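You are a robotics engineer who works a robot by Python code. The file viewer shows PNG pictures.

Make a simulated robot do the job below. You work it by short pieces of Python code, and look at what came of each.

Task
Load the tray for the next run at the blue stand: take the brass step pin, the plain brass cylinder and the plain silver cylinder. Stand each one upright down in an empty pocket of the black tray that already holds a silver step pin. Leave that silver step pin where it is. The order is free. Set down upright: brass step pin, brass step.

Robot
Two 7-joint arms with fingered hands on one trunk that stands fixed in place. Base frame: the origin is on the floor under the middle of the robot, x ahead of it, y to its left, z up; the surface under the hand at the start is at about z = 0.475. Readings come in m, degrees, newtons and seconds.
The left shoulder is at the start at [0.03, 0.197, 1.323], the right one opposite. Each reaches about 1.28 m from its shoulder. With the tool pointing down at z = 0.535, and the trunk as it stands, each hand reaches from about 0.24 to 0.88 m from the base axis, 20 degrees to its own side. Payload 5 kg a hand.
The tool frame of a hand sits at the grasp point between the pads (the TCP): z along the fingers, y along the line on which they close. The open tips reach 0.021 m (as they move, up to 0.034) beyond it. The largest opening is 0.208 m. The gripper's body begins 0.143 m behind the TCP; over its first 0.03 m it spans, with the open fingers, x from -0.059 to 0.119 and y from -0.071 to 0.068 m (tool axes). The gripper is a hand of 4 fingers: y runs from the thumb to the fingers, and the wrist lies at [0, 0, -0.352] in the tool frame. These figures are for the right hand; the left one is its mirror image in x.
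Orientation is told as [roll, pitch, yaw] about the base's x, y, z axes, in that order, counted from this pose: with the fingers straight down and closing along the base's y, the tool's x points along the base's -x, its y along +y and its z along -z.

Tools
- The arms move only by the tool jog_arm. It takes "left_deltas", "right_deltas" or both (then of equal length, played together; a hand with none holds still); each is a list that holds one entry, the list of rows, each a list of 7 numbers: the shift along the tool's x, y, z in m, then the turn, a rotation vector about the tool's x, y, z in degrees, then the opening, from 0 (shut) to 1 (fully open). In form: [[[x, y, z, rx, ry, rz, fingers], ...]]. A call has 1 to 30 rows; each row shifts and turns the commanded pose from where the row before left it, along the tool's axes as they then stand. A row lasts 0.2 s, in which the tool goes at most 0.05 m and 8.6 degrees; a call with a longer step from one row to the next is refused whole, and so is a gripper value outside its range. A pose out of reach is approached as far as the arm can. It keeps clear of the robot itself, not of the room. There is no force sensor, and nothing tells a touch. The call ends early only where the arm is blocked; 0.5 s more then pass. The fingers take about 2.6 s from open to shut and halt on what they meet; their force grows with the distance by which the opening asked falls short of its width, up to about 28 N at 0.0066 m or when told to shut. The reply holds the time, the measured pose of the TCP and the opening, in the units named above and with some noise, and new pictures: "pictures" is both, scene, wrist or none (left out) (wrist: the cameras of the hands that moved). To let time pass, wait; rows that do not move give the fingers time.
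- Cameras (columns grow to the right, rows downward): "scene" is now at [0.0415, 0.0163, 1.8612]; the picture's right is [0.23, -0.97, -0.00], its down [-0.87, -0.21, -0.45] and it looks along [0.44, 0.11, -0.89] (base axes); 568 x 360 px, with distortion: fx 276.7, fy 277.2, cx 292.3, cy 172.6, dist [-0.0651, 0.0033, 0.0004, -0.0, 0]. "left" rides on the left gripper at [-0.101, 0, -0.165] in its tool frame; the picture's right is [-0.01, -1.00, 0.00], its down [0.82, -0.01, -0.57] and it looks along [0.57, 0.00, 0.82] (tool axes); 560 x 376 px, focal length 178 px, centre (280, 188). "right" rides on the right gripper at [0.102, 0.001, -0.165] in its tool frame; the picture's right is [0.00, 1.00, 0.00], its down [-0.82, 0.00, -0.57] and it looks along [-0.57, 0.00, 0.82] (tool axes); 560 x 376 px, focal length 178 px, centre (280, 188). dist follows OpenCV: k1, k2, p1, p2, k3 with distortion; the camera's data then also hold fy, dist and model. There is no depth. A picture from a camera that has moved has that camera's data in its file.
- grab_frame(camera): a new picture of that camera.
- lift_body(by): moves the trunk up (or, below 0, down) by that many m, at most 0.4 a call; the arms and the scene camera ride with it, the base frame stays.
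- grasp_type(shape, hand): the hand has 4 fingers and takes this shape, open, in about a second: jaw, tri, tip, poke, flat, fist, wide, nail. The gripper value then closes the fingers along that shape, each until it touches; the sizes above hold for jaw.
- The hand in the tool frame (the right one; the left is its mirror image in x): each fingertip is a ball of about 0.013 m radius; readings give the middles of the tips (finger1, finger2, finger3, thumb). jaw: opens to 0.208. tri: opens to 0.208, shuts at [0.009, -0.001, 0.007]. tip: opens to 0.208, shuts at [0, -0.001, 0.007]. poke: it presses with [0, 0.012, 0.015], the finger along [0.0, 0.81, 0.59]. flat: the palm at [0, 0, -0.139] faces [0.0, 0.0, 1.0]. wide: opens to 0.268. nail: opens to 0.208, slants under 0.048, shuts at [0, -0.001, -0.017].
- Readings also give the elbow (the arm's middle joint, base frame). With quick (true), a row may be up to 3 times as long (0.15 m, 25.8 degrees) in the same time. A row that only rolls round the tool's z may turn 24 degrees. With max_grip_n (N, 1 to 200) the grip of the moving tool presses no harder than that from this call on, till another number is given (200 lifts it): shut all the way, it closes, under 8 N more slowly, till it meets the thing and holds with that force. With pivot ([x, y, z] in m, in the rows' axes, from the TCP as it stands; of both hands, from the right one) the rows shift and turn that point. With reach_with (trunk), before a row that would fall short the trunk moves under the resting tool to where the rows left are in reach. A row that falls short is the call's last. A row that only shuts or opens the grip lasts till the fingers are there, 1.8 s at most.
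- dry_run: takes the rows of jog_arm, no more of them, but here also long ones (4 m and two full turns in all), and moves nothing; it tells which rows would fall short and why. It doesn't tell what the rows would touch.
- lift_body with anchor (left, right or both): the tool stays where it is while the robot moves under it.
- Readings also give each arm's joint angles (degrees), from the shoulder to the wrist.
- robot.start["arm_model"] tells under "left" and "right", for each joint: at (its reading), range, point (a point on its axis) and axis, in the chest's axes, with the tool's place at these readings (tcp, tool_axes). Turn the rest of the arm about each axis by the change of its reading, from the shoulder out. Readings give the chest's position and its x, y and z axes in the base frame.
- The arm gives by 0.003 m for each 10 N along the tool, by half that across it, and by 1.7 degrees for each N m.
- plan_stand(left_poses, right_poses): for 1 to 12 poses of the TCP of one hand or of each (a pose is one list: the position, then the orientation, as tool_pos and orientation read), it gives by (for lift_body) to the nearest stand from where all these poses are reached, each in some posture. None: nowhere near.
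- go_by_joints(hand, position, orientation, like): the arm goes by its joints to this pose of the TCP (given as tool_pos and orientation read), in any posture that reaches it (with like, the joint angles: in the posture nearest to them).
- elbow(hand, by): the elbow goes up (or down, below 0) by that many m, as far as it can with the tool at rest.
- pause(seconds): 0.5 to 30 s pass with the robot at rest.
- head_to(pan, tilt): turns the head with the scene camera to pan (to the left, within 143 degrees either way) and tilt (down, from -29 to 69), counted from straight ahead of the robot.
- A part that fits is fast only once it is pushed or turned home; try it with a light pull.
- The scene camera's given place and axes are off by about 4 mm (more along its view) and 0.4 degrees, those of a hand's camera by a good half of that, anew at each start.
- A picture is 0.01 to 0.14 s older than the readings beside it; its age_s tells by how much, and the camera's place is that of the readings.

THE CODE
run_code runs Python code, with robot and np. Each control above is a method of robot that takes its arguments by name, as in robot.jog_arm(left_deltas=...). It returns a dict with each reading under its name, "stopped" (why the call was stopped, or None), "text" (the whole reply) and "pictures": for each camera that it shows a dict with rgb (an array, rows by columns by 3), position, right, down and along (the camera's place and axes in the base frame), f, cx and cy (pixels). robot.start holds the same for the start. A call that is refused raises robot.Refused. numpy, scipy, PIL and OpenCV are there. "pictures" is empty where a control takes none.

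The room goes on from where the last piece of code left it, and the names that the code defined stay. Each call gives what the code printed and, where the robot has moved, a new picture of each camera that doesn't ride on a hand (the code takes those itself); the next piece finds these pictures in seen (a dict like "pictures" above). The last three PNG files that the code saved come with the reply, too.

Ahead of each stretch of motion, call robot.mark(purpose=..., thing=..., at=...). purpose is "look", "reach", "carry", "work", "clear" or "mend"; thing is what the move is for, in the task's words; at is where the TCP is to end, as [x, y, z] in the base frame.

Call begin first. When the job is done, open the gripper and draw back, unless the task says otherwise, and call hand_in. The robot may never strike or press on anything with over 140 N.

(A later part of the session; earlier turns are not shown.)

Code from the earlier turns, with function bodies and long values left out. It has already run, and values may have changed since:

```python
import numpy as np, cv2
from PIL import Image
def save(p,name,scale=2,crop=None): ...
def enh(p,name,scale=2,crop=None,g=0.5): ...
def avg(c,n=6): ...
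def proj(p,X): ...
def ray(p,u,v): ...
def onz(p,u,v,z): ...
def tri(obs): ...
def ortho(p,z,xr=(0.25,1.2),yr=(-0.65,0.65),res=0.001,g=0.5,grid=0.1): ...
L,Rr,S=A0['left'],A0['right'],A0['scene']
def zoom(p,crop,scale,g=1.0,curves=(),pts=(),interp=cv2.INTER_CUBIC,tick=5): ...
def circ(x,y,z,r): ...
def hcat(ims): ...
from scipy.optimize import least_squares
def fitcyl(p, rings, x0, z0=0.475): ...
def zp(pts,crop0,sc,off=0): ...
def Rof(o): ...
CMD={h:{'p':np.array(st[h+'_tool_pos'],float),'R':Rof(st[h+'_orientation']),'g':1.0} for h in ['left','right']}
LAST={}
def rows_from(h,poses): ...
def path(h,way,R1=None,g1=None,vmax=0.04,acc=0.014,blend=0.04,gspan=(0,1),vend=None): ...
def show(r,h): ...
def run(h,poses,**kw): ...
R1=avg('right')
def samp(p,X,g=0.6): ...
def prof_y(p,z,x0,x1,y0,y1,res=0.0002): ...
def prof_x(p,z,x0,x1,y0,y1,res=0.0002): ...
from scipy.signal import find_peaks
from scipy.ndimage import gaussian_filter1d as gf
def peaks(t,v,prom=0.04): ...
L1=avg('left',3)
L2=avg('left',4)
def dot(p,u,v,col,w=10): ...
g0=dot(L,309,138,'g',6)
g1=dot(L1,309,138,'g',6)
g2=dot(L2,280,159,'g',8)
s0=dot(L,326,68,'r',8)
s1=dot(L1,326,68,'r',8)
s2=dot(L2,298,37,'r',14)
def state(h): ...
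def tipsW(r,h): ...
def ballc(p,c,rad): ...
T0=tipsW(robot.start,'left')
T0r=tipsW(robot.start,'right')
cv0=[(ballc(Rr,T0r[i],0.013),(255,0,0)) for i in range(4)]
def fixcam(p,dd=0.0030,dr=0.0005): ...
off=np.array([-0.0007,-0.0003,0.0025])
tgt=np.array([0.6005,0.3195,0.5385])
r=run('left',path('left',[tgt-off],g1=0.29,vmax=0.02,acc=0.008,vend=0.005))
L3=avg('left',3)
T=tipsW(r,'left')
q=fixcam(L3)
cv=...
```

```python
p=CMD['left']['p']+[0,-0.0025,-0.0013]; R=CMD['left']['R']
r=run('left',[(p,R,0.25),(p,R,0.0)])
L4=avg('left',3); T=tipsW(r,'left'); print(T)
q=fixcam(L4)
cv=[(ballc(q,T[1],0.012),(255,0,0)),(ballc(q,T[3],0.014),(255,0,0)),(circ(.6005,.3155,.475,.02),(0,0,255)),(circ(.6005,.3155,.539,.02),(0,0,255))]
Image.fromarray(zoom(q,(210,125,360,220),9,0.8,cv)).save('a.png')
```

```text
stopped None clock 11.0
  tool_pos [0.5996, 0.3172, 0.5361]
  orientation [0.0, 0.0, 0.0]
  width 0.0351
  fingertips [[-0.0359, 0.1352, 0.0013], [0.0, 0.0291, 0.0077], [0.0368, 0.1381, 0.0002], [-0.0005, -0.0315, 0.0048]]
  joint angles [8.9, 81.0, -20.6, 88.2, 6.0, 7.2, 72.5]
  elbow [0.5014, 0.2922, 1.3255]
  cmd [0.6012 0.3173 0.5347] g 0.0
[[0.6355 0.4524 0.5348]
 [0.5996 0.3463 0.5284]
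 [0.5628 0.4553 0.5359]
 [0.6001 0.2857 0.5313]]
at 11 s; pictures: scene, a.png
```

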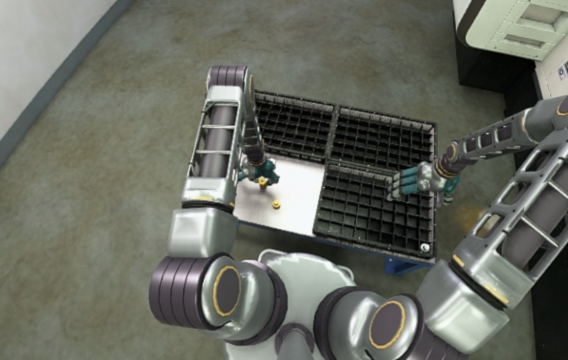

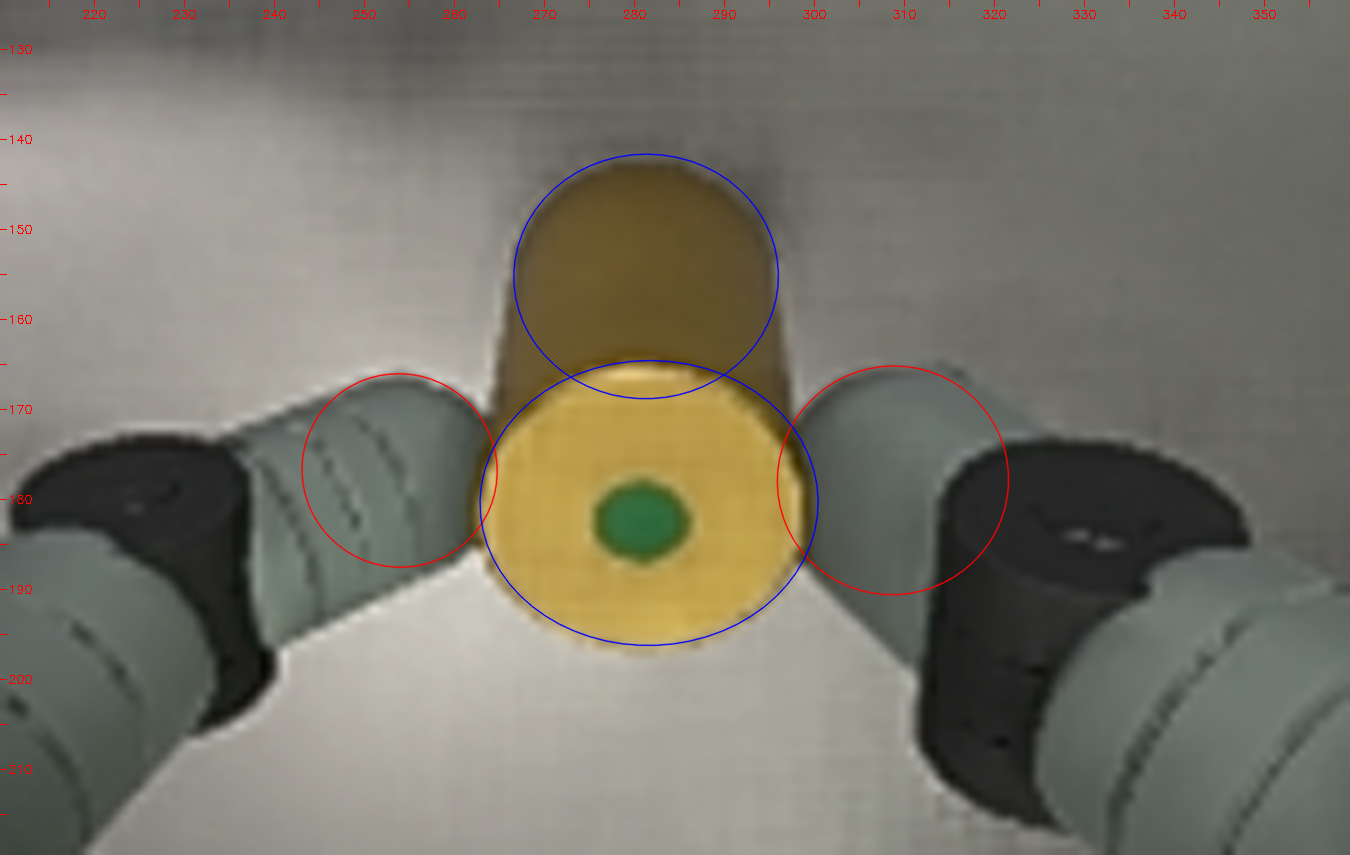

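```python
print(robot.dry_run(left_deltas=[[[0,0,0,0,0,0,0]]])['text'])
L4b=avg('left',3); q=fixcam(L4b)
cv=[(ballc(q,T[i],0.012),(255,0,0)) for i in range(4)]
Image.fromarray(zoom(q,(20,120,290,330),5,0.7,cv,tick=10)).save('a.png')
R2=avg('right',3); Image.fromarray(zoom(R2,(400,0,560,200),6,0.8,tick=10)).save('b.png')
```

```text
every row is in reach
left fingertips at the last pose, as now bent (base frame): [[0.637, 0.452, 0.536], [0.6, 0.346, 0.529], [0.563, 0.455, 0.537], [0.6, 0.285, 0.532]]
at 11 s; pictures: scene, a.png, b.png
```

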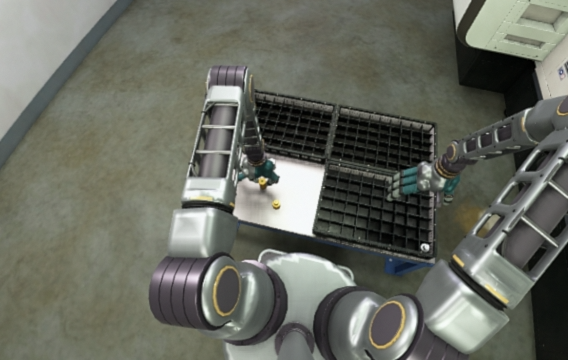

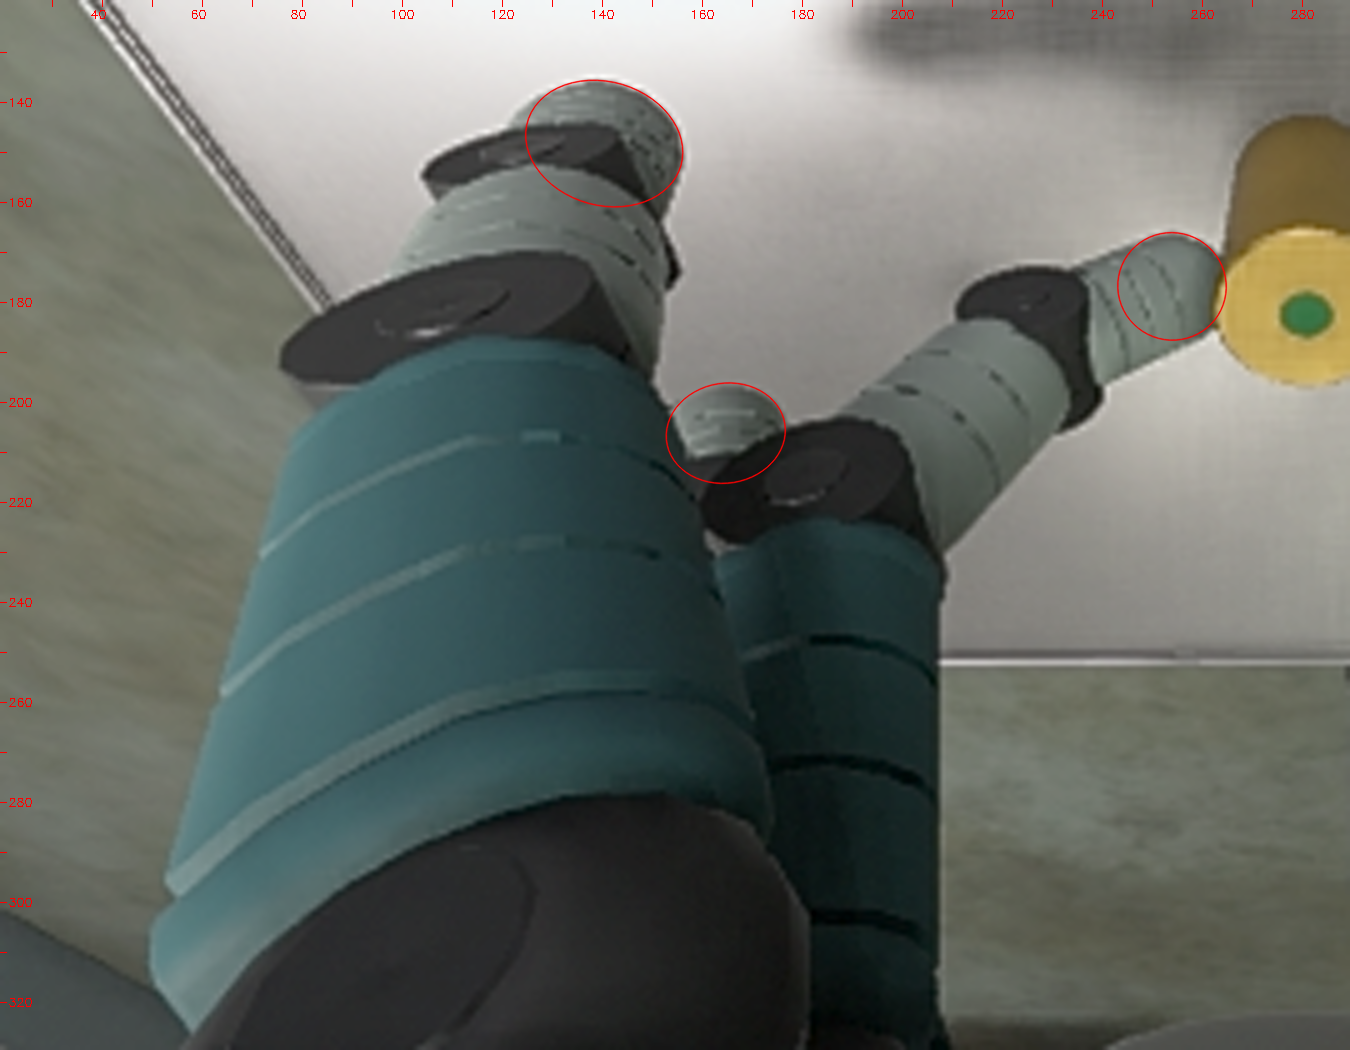

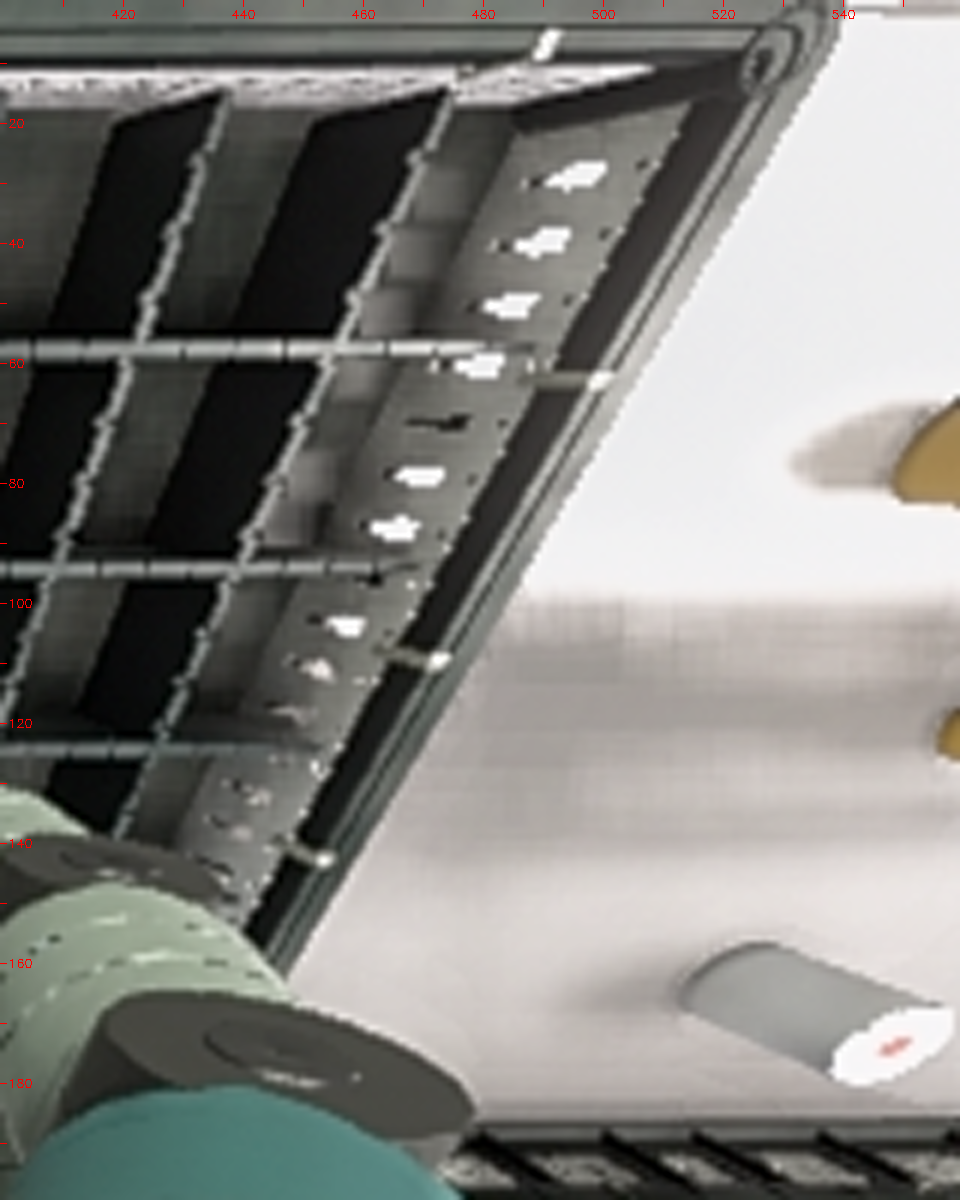

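```python
def intool(p,r,u,v,x):
    Rt=Rof(r['left_orientation']); o=Rt.T@(p['position']-np.array(r['left_tool_pos'])); d=Rt.T@ray(p,u,v)
    return (o+d*(x-o[0])/d[0]).round(4)
r=LAST['left']
for nm,u,v,x in [('grip dip',226,179,-0.0145),('grip pip',180,214.5,-0.016),('spare dip',123,149.5,-0.036-0.0145),('spare pip',108,181,-0.036-0.016),('spare dip inner edge',143,148,-0.0505),('spare pip inner',139,176,-0.052)]:
    print(nm,intool(q,r,u,v,x))
# rivets on the left rim of the tray
Lf=fixcam(L); Lf2=fixcam(L2)
for a,b,c in [((260+988/4-.5,298/4-.5),None,None),((260+870/4-.5,491/4-.5),(453.3,142.5),(1394/2.5-.5,341/2.5-.5)),((260+786/4-.5,626/4-.5),(472.3,109.3),(1281/2.5-.5,465/2.5-.5)),((260+712/4-.5,746/4-.5),(499.3,62.6),(1190/2.5-.5,564/2.5-.5))]:
    if b: print(tri([(Lf,*a),(R1,*b),(Lf2,*c)]))
Image.fromarray(hcat([ortho(Lf2,0.55,(0.38,0.7),(-0.1,0.08),0.0004,grid=0.02),ortho(R1,0.55,(0.38,0.7),(-0.1,0.08),0.0004,grid=0.02),ortho(Lf,0.55,(0.38,0.7),(-0.1,0.08),0.0004,grid=0.02)])).save('a.png')
```

```text
grip dip [-0.0145  0.051  -0.0201]
grip pip [-0.016   0.0708 -0.0699]
spare dip [-0.0505  0.1182 -0.0361]
spare pip [-0.052   0.0921 -0.0822]
spare dip inner edge [-0.0505  0.1051 -0.0332]
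spare pip inner [-0.052   0.0789 -0.077 ]
(array([ 0.63603534, -0.00564736,  0.551152  ]), [array([0.3, 0.9]), array([-0.1,  0.4]), array([-1.4, -1. ])])
(array([ 0.56561901, -0.00565758,  0.55113088]), [array([0.6, 0.5]), array([-0.2,  0.3]), array([-1.4, -0.5])])
(array([ 0.4871454 , -0.00527877,  0.55136666]), [array([0.4, 0.3]), array([-0. ,  0.2]), array([-0.8, -0.5])])
at 11 s; pictures: a.png
```

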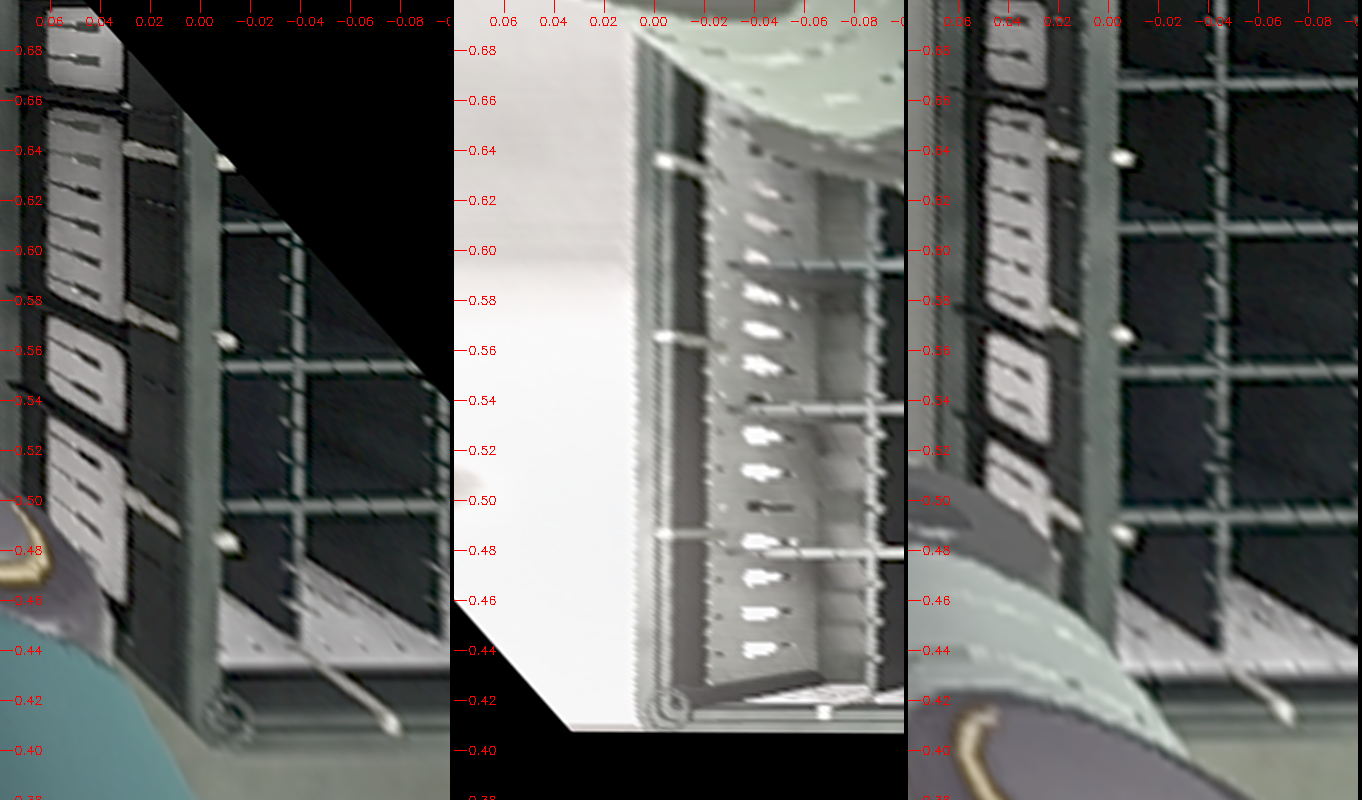

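```python
robot.mark(purpose='carry',thing='plain brass cylinder',at=[0.5695,-0.102,0.552])
p=CMD['left']['p']
r=run('left',path('left',[p+[0,0,0.035]],vmax=0.014,acc=0.005,vend=0.008))
L5=avg('left',3); q=fixcam(L5); T=tipsW(r,'left'); print(T)
tcp=np.array(r['left_tool_pos'])
rel=np.array([.6005,.3155,.475])-np.array([0.5998,0.3170,0.5365])
def held(tcp,rel=rel,h=0.064,rad=0.02):
    b=tcp+rel; return [(circ(b[0],b[1],b[2],rad),(0,0,255)),(circ(b[0],b[1],b[2]+h,rad),(0,0,255))]
Image.fromarray(hcat([zoom(L4b,(240,130,320,210),8,0.8),zoom(q,(240,130,320,210),8,0.8,held(tcp))])).save('a.png')
print(dot(L4b,281,182,'g',12),dot(L5,281,182,'g',12))
```

```text
stopped None clock 12.3
  tool_pos [0.6011, 0.3174, 0.5739]
  orientation [0.0, 0.0, 0.1]
  width 0.0351
  fingertips [[-0.0368, 0.124, 0.0057], [0.0, 0.0291, 0.0077], [0.0371, 0.1267, 0.0051], [-0.0005, -0.0315, 0.0048]]
  joint angles [7.3, 76.9, -21.0, 92.3, 6.3, 7.4, 72.2]
  elbow [0.4989, 0.2956, 1.361]
  cmd [0.6012 0.3173 0.5697] g 0.0
[[0.63768352 0.44146404 0.5682    ]
 [0.60104921 0.34649996 0.5662    ]
 [0.56377892 0.44403506 0.5688    ]
 [0.60165498 0.28590092 0.5691    ]]
(np.float64(280.77733333333333), np.float64(182.451)) (np.float64(280.7170317668352), np.float64(182.34756287836237))
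at 12 s; pictures: scene, a.png
```

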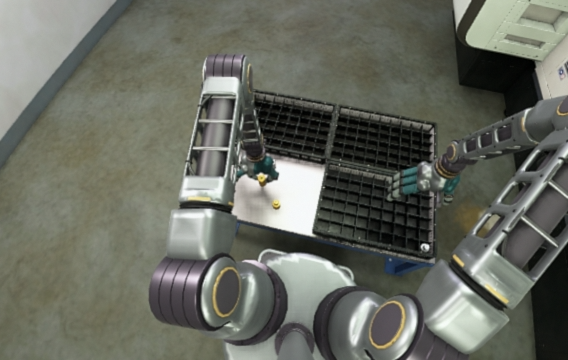

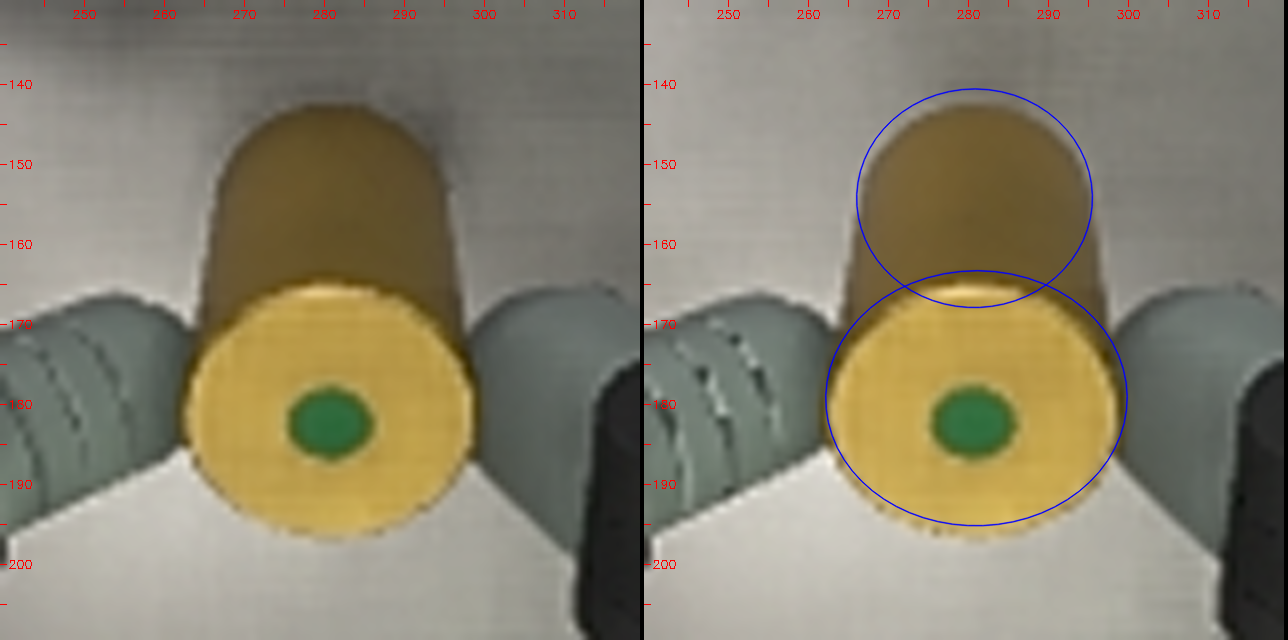

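```python
def tcp_of(p): return p['position']-np.array([0.1012,0,0.1645])
print(tcp_of(L5), robot.dry_run(left_deltas=[[[0,0,0,0,0,0,0]]])['text'])
p=CMD['left']['p']
poses=path('left',[[p[0],p[1]-0.03,0.645],[0.5700,-0.100,0.650],[0.5700,-0.100,0.606]],vmax=0.042,acc=0.011,blend=0.05,vend=0.007)
print(len(poses)); print(np.array([a for a,b,c in poses]).round(3))
d=robot.dry_run(left_deltas=[rows_from('left',poses)]); print(d['text'])
```

```text
[0.5996 0.3169 0.573 ] every row is in reach
left fingertips at the last pose, as now bent (base frame): [[0.637, 0.441, 0.566], [0.6, 0.346, 0.564], [0.563, 0.444, 0.567], [0.6, 0.285, 0.567]]
16
[[ 0.601  0.313  0.58 ]
 [ 0.601  0.305  0.599]
 [ 0.601  0.29   0.627]
 [ 0.598  0.254  0.644]
 [ 0.595  0.213  0.646]
 [ 0.592  0.173  0.646]
 [ 0.589  0.132  0.647]
 [ 0.585  0.091  0.648]
 [ 0.582  0.051  0.648]
 [ 0.579  0.01   0.649]
 [ 0.576 -0.03   0.649]
 [ 0.573 -0.064  0.649]
 [ 0.571 -0.091  0.643]
 [ 0.57  -0.1    0.626]
 [ 0.57  -0.1    0.613]
 [ 0.57  -0.1    0.606]]
every row is in reach
left fingertips at the last pose, as now bent (base frame): [[0.605, 0.023, 0.602], [0.568, -0.072, 0.6], [0.531, 0.027, 0.603], [0.568, -0.133, 0.603]]
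at 12 s; pictures: scene
```

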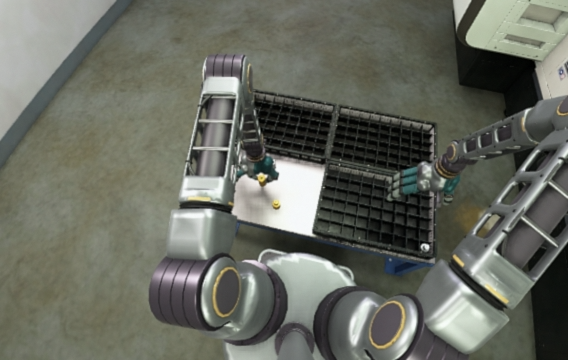

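```python
r=run('left',poses)
L6=avg('left',3); q=fixcam(L6); print(tcp_of(L6), dot(L6,281,182,'g',12))
GX=[0.4780,0.5392,0.6004,0.6616,0.7228]; GY=[-0.072,-0.1345,-0.197]
def gridc(z=0.531):
    c=[]
    for x in GX: c.append((np.linspace([x,-0.02,z],[x,-0.26,z],20),(255,0,0)))
    for y in GY: c.append((np.linspace([0.43,y,z],[0.74,y,z],20),(255,0,0)))
    return c
Image.fromarray(zoom(q,(100,60,380,260),5,0.6,gridc()+held(tcp_of(L6)),tick=10)).save('a.png')
R3=avg('right',3); Image.fromarray(zoom(R3,(360,0,560,200),5,0.7,gridc()+held(tcp_of(L6)),tick=10)).save('b.png')
```

```text
stopped None clock 16.8
  tool_pos [0.5666, -0.0998, 0.6069]
  orientation [0.0, 0.0, 0.0]
  width 0.0
  fingertips [[-0.0368, 0.124, 0.0057], [-0.0007, 0.0083, 0.0079], [0.0376, 0.1251, 0.0064], [-0.0005, -0.0128, 0.0059]]
  joint angles [-34.8, 88.8, -21.6, 90.6, 22.5, 12.6, 99.7]
  elbow [0.4305, -0.0571, 1.3854]
  cmd [ 0.57  -0.1    0.606] g 0.0
[ 0.5677 -0.1008  0.6069] (np.float64(273.2204724409449), np.float64(180.58267716535434))
at 17 s; pictures: scene, a.png, b.png
```

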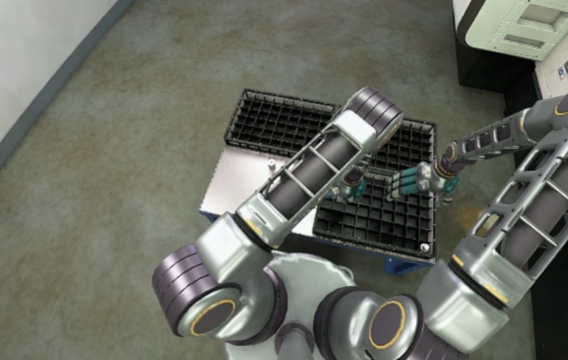

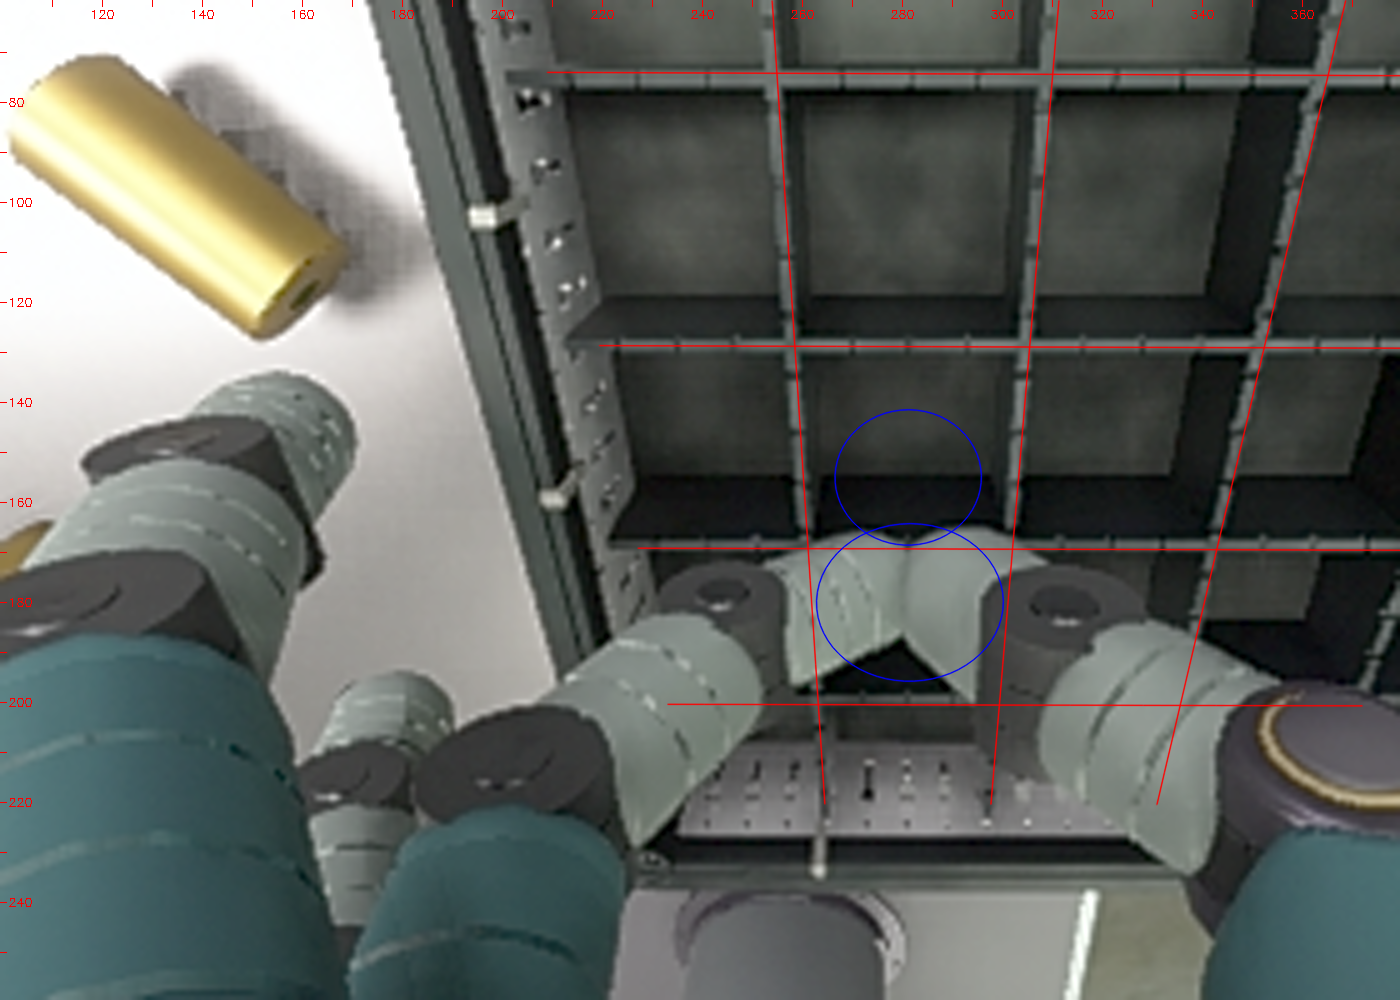

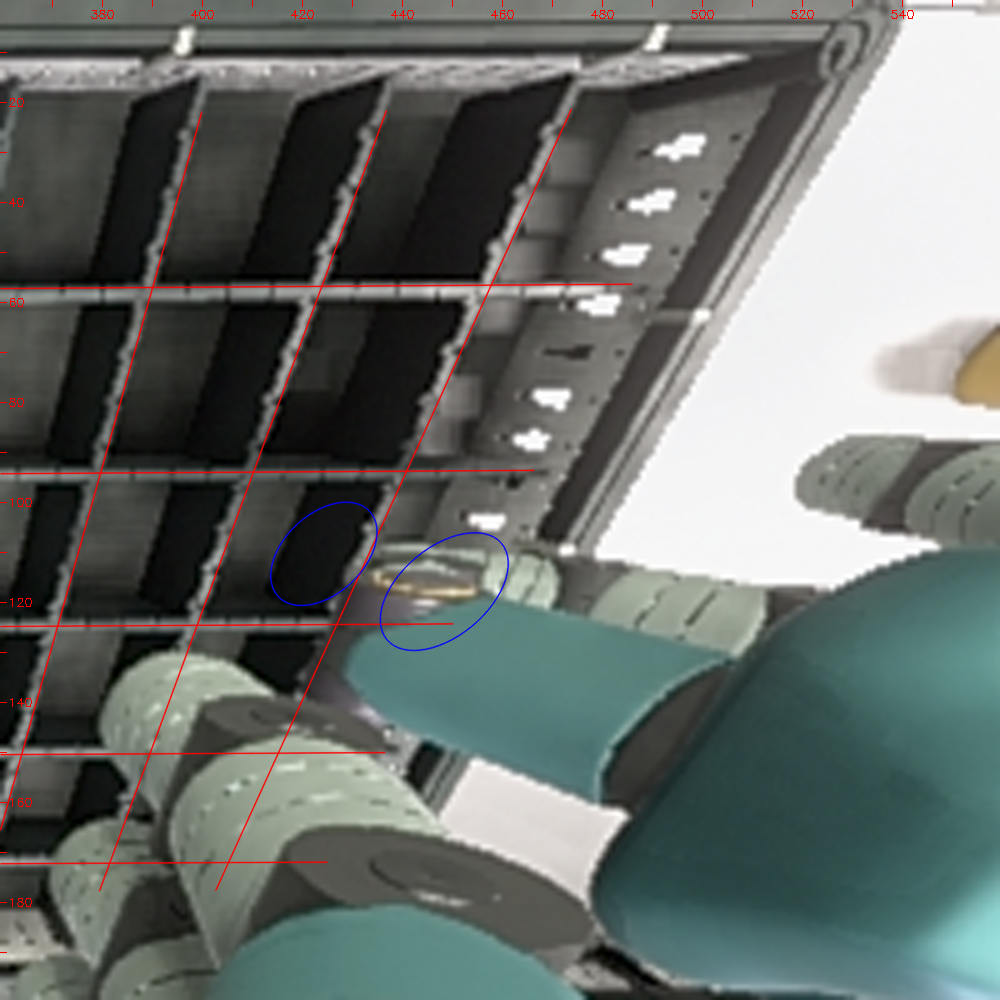

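```python
L7=avg('left',4); S2=avg('scene',4); R4=avg('right',4)
enh(L7,'l.png',2.5,None,0.8)
Image.fromarray(hcat([zoom(S2,(200,130,340,250),6,0.8,tick=10),zoom(R4,(490,30,560,200),6,0.8,tick=10)])).save('s.png')
Image.fromarray(zoom(L7,(0,40,200,220),7,0.9,tick=10)).save('a.png')
```

```text
at 17 s; pictures: l.png, s.png, a.png
```

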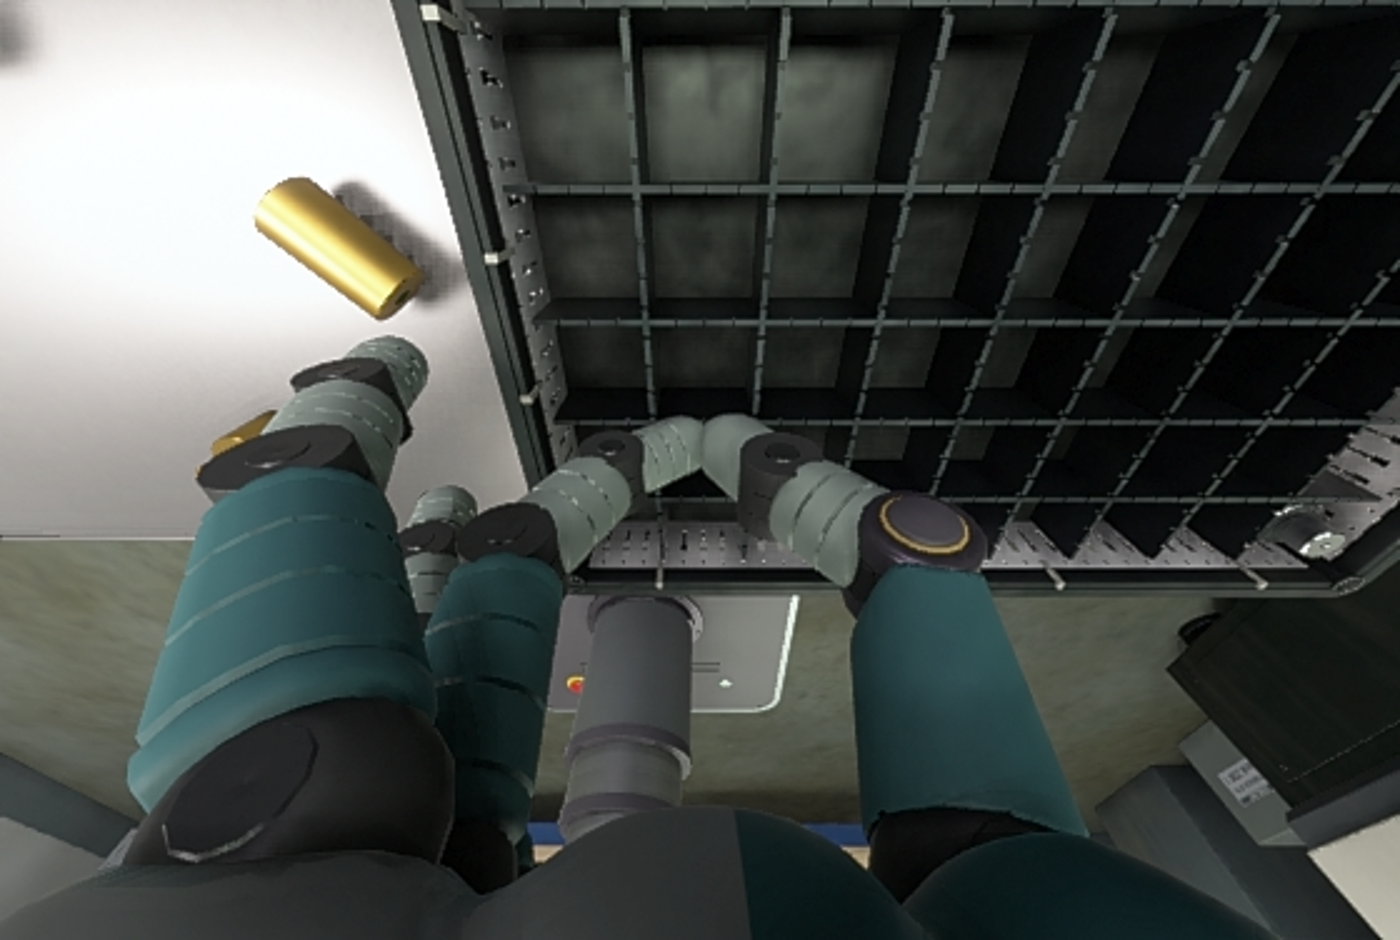

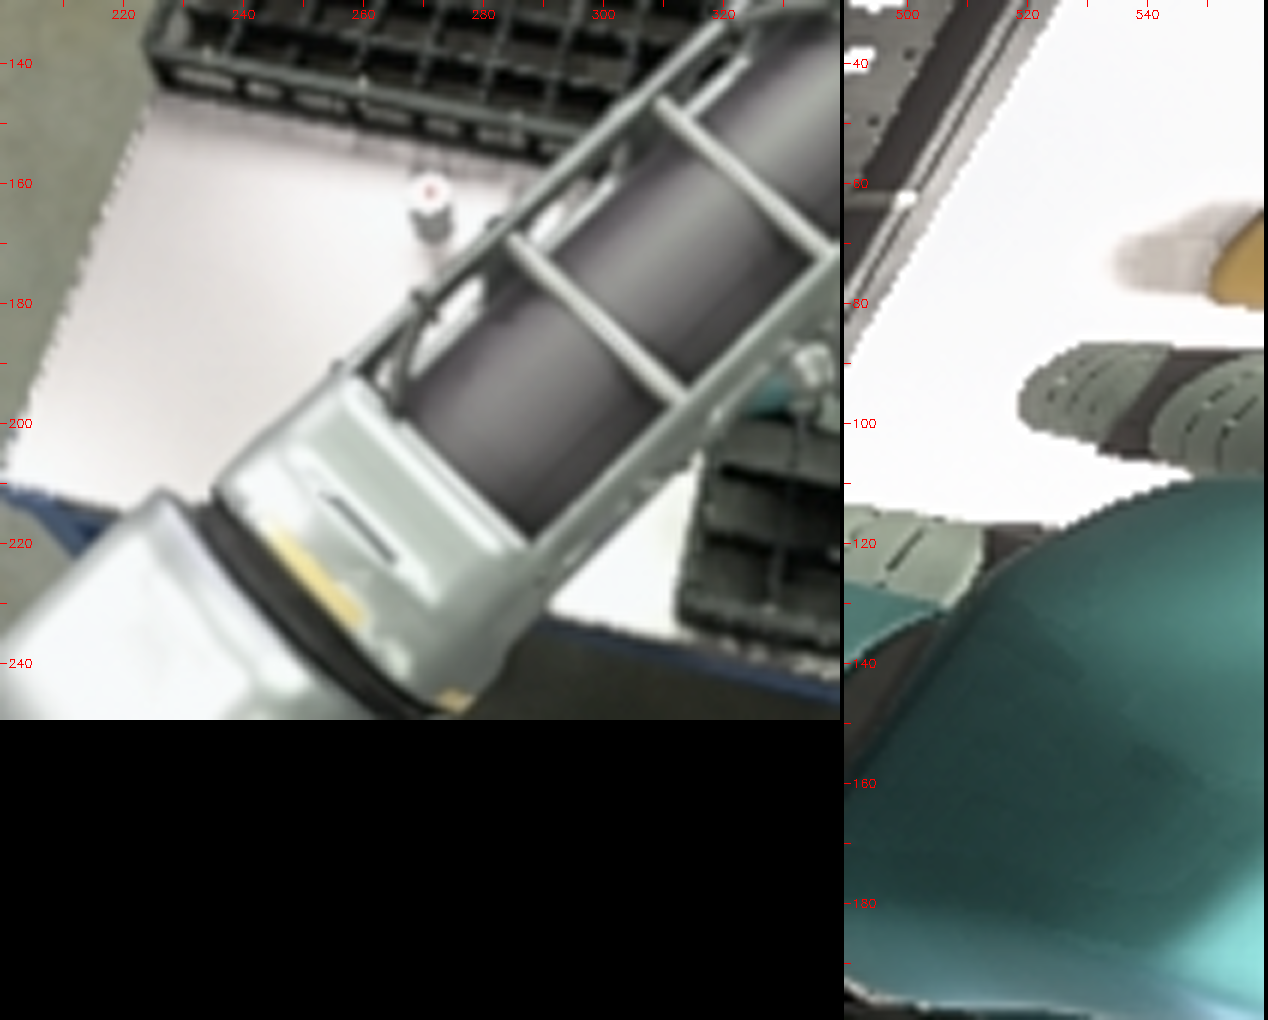

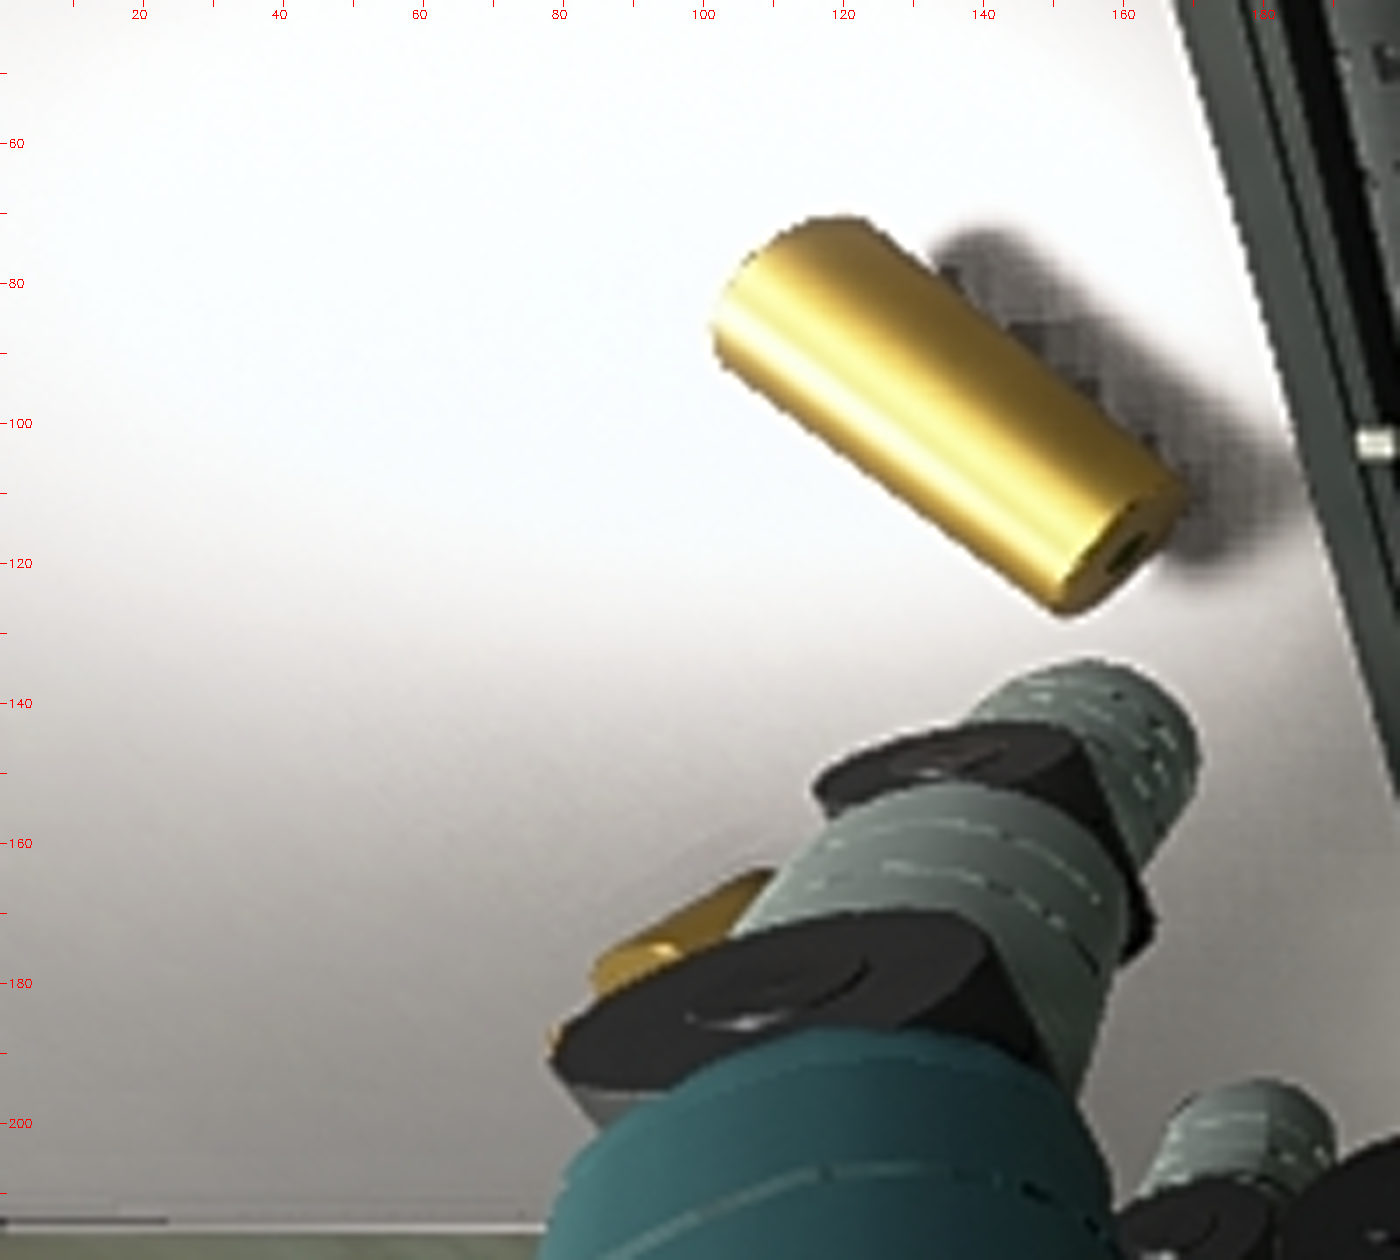

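```python
def cyl_pts(c,a,Ln,rad,ch=0.0012,n=48):
    a=np.array(a,float); a/=np.linalg.norm(a); e1=np.cross(a,[0.01,0.02,1.0]); e1/=np.linalg.norm(e1); e2=np.cross(a,e1)
    t=np.linspace(0,2*np.pi,n); U=np.cos(t)[:,None]*e1+np.sin(t)[:,None]*e2
    return [c+a*s+U*rr for s,rr in [(-Ln/2,rad-ch),(-Ln/2+ch,rad),(Ln/2-ch,rad),(Ln/2,rad-ch)]]
from scipy.spatial import ConvexHull
def hull_dist(p,rings,pts):
    uv=proj(p,np.vstack(rings)); H=ConvexHull(uv); return (np.array(pts)@H.equations[:,:2].T+H.equations[:,2]).max(1)
def hull_curve(p,rings):
    X=np.vstack(rings); H=ConvexHull(proj(p,X)); return X[np.r_[H.vertices,H.vertices[0]]]
q7=fixcam(L7)
pts=zp([(712,330),(722,290),(750,255),(800,222),(845,215),(870,222),(930,270),(1050,372),(1150,455),(1185,492),(1170,535),(1120,585),(1075,617),(1050,612),(950,540),(850,465),(722,365)],(0,40),7)
dotp=zp([(1127,552)],(0,40),7)[0]
def fit_lying(p,pts,dotp,x0,z0=0.475):
    def res(v):
        c=np.array([v[0],v[1],z0+v[4]]); a=np.array([np.cos(v[2]),np.sin(v[2]),0])
        out=list(hull_dist(p,cyl_pts(c,a,v[3],v[4]),pts))
        if dotp is not None: out+=list(proj(p,c+a*v[3]/2)-dotp)
        return out
    s=least_squares(res,x0,x_scale=[1e-3,1e-3,.02,1e-3,1e-3]); return s.x,s.fun
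v,f=fit_lying(q7,pts,dotp,[0.645,0.08,np.radians(-135),0.064,0.02]); print(v.round(4),np.degrees(v[2]),f.round(1))
c=np.array([v[0],v[1],0.475+v[4]]); a=np.array([np.cos(v[2]),np.sin(v[2]),0])
print('dot end',c+a*v[3]/2,'foot',c-a*v[3]/2)
Image.fromarray(zoom(q7,(70,55,200,200),8,0.9,[(x,(0,0,255)) for x in cyl_pts(c,a,v[3],v[4])]+[(circ(.501,.22,z,rr),(255,0,0)) for z,rr in [(.475,.02),(.514,.02),(.538,.0125)]],tick=10)).save('a.png')
Image.fromarray(ortho(q7,0.531,(0.42,0.76),(-0.3,0.04),0.0003,grid=0.02)).save('b.png')
for nm,p,xr in [('L7',q7,(0.61,0.65))]:
    ys,vv=prof_y(p,0.531,*xr,-0.35,-0.05); print(nm,'y',peaks(ys,vv))
    d=np.gradient(gf(vv,3)); i,_=find_peaks(np.abs(d),prominence=0.0015); print('   edges',[(float(round(ys[k],4)),int(np.sign(d[k]))) for k in i])
    xs,vv=prof_x(p,0.531,0.52,0.74,-0.185,-0.15); print(nm,'x',peaks(xs,vv))
    d=np.gradient(gf(vv,3)); i,_=find_peaks(np.abs(d),prominence=0.0015); print('   edges',[(float(round(xs[k],4)),int(np.sign(d[k]))) for k in i])
```

```text
[ 0.6278  0.0994 -2.3872  0.0648  0.0195] -136.77436305211714 [-0.2  0.1  0.1  0.  -0.  -0.1  0.1 -0.1 -0.1 -0.1  0.2 -0.4  0.  -0.1
  0.2  0.2 -0.1 -0.3  0.1]
dot end [0.60418183 0.07720961 0.49447468] foot [0.6513913  0.12158203 0.49447468]
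L7 y [-0.3202 -0.2578 -0.1954 -0.133  -0.0712]
   edges [(-0.3356, -1), (-0.3332, 1), (-0.322, 1), (-0.3184, -1), (-0.315, -1), (-0.2836, -1), (-0.2814, 1), (-0.2594, 1), (-0.256, -1), (-0.232, -1), (-0.2298, 1), (-0.197, 1), (-0.1936, -1), (-0.191, 1), (-0.1802, -1), (-0.178, 1), (-0.1372, -1), (-0.1346, 1), (-0.1316, -1), (-0.1262, 1), (-0.0774, -1), (-0.0728, 1), (-0.0694, -1), (-0.0672, 1)]
L7 x [0.5406 0.601  0.661  0.7202]
   edges [(0.5328, -1), (0.539, 1), (0.5424, -1), (0.545, 1), (0.5616, -1), (0.5638, 1), (0.5862, -1), (0.5966, -1), (0.5994, 1), (0.6024, -1), (0.6054, 1), (0.6118, -1), (0.6138, 1), (0.6572, -1), (0.6592, 1), (0.6626, -1), (0.6644, 1), (0.708, -1), (0.7138, 1), (0.7194, 1), (0.7212, -1)]
at 17 s; pictures: a.png, b.png
```

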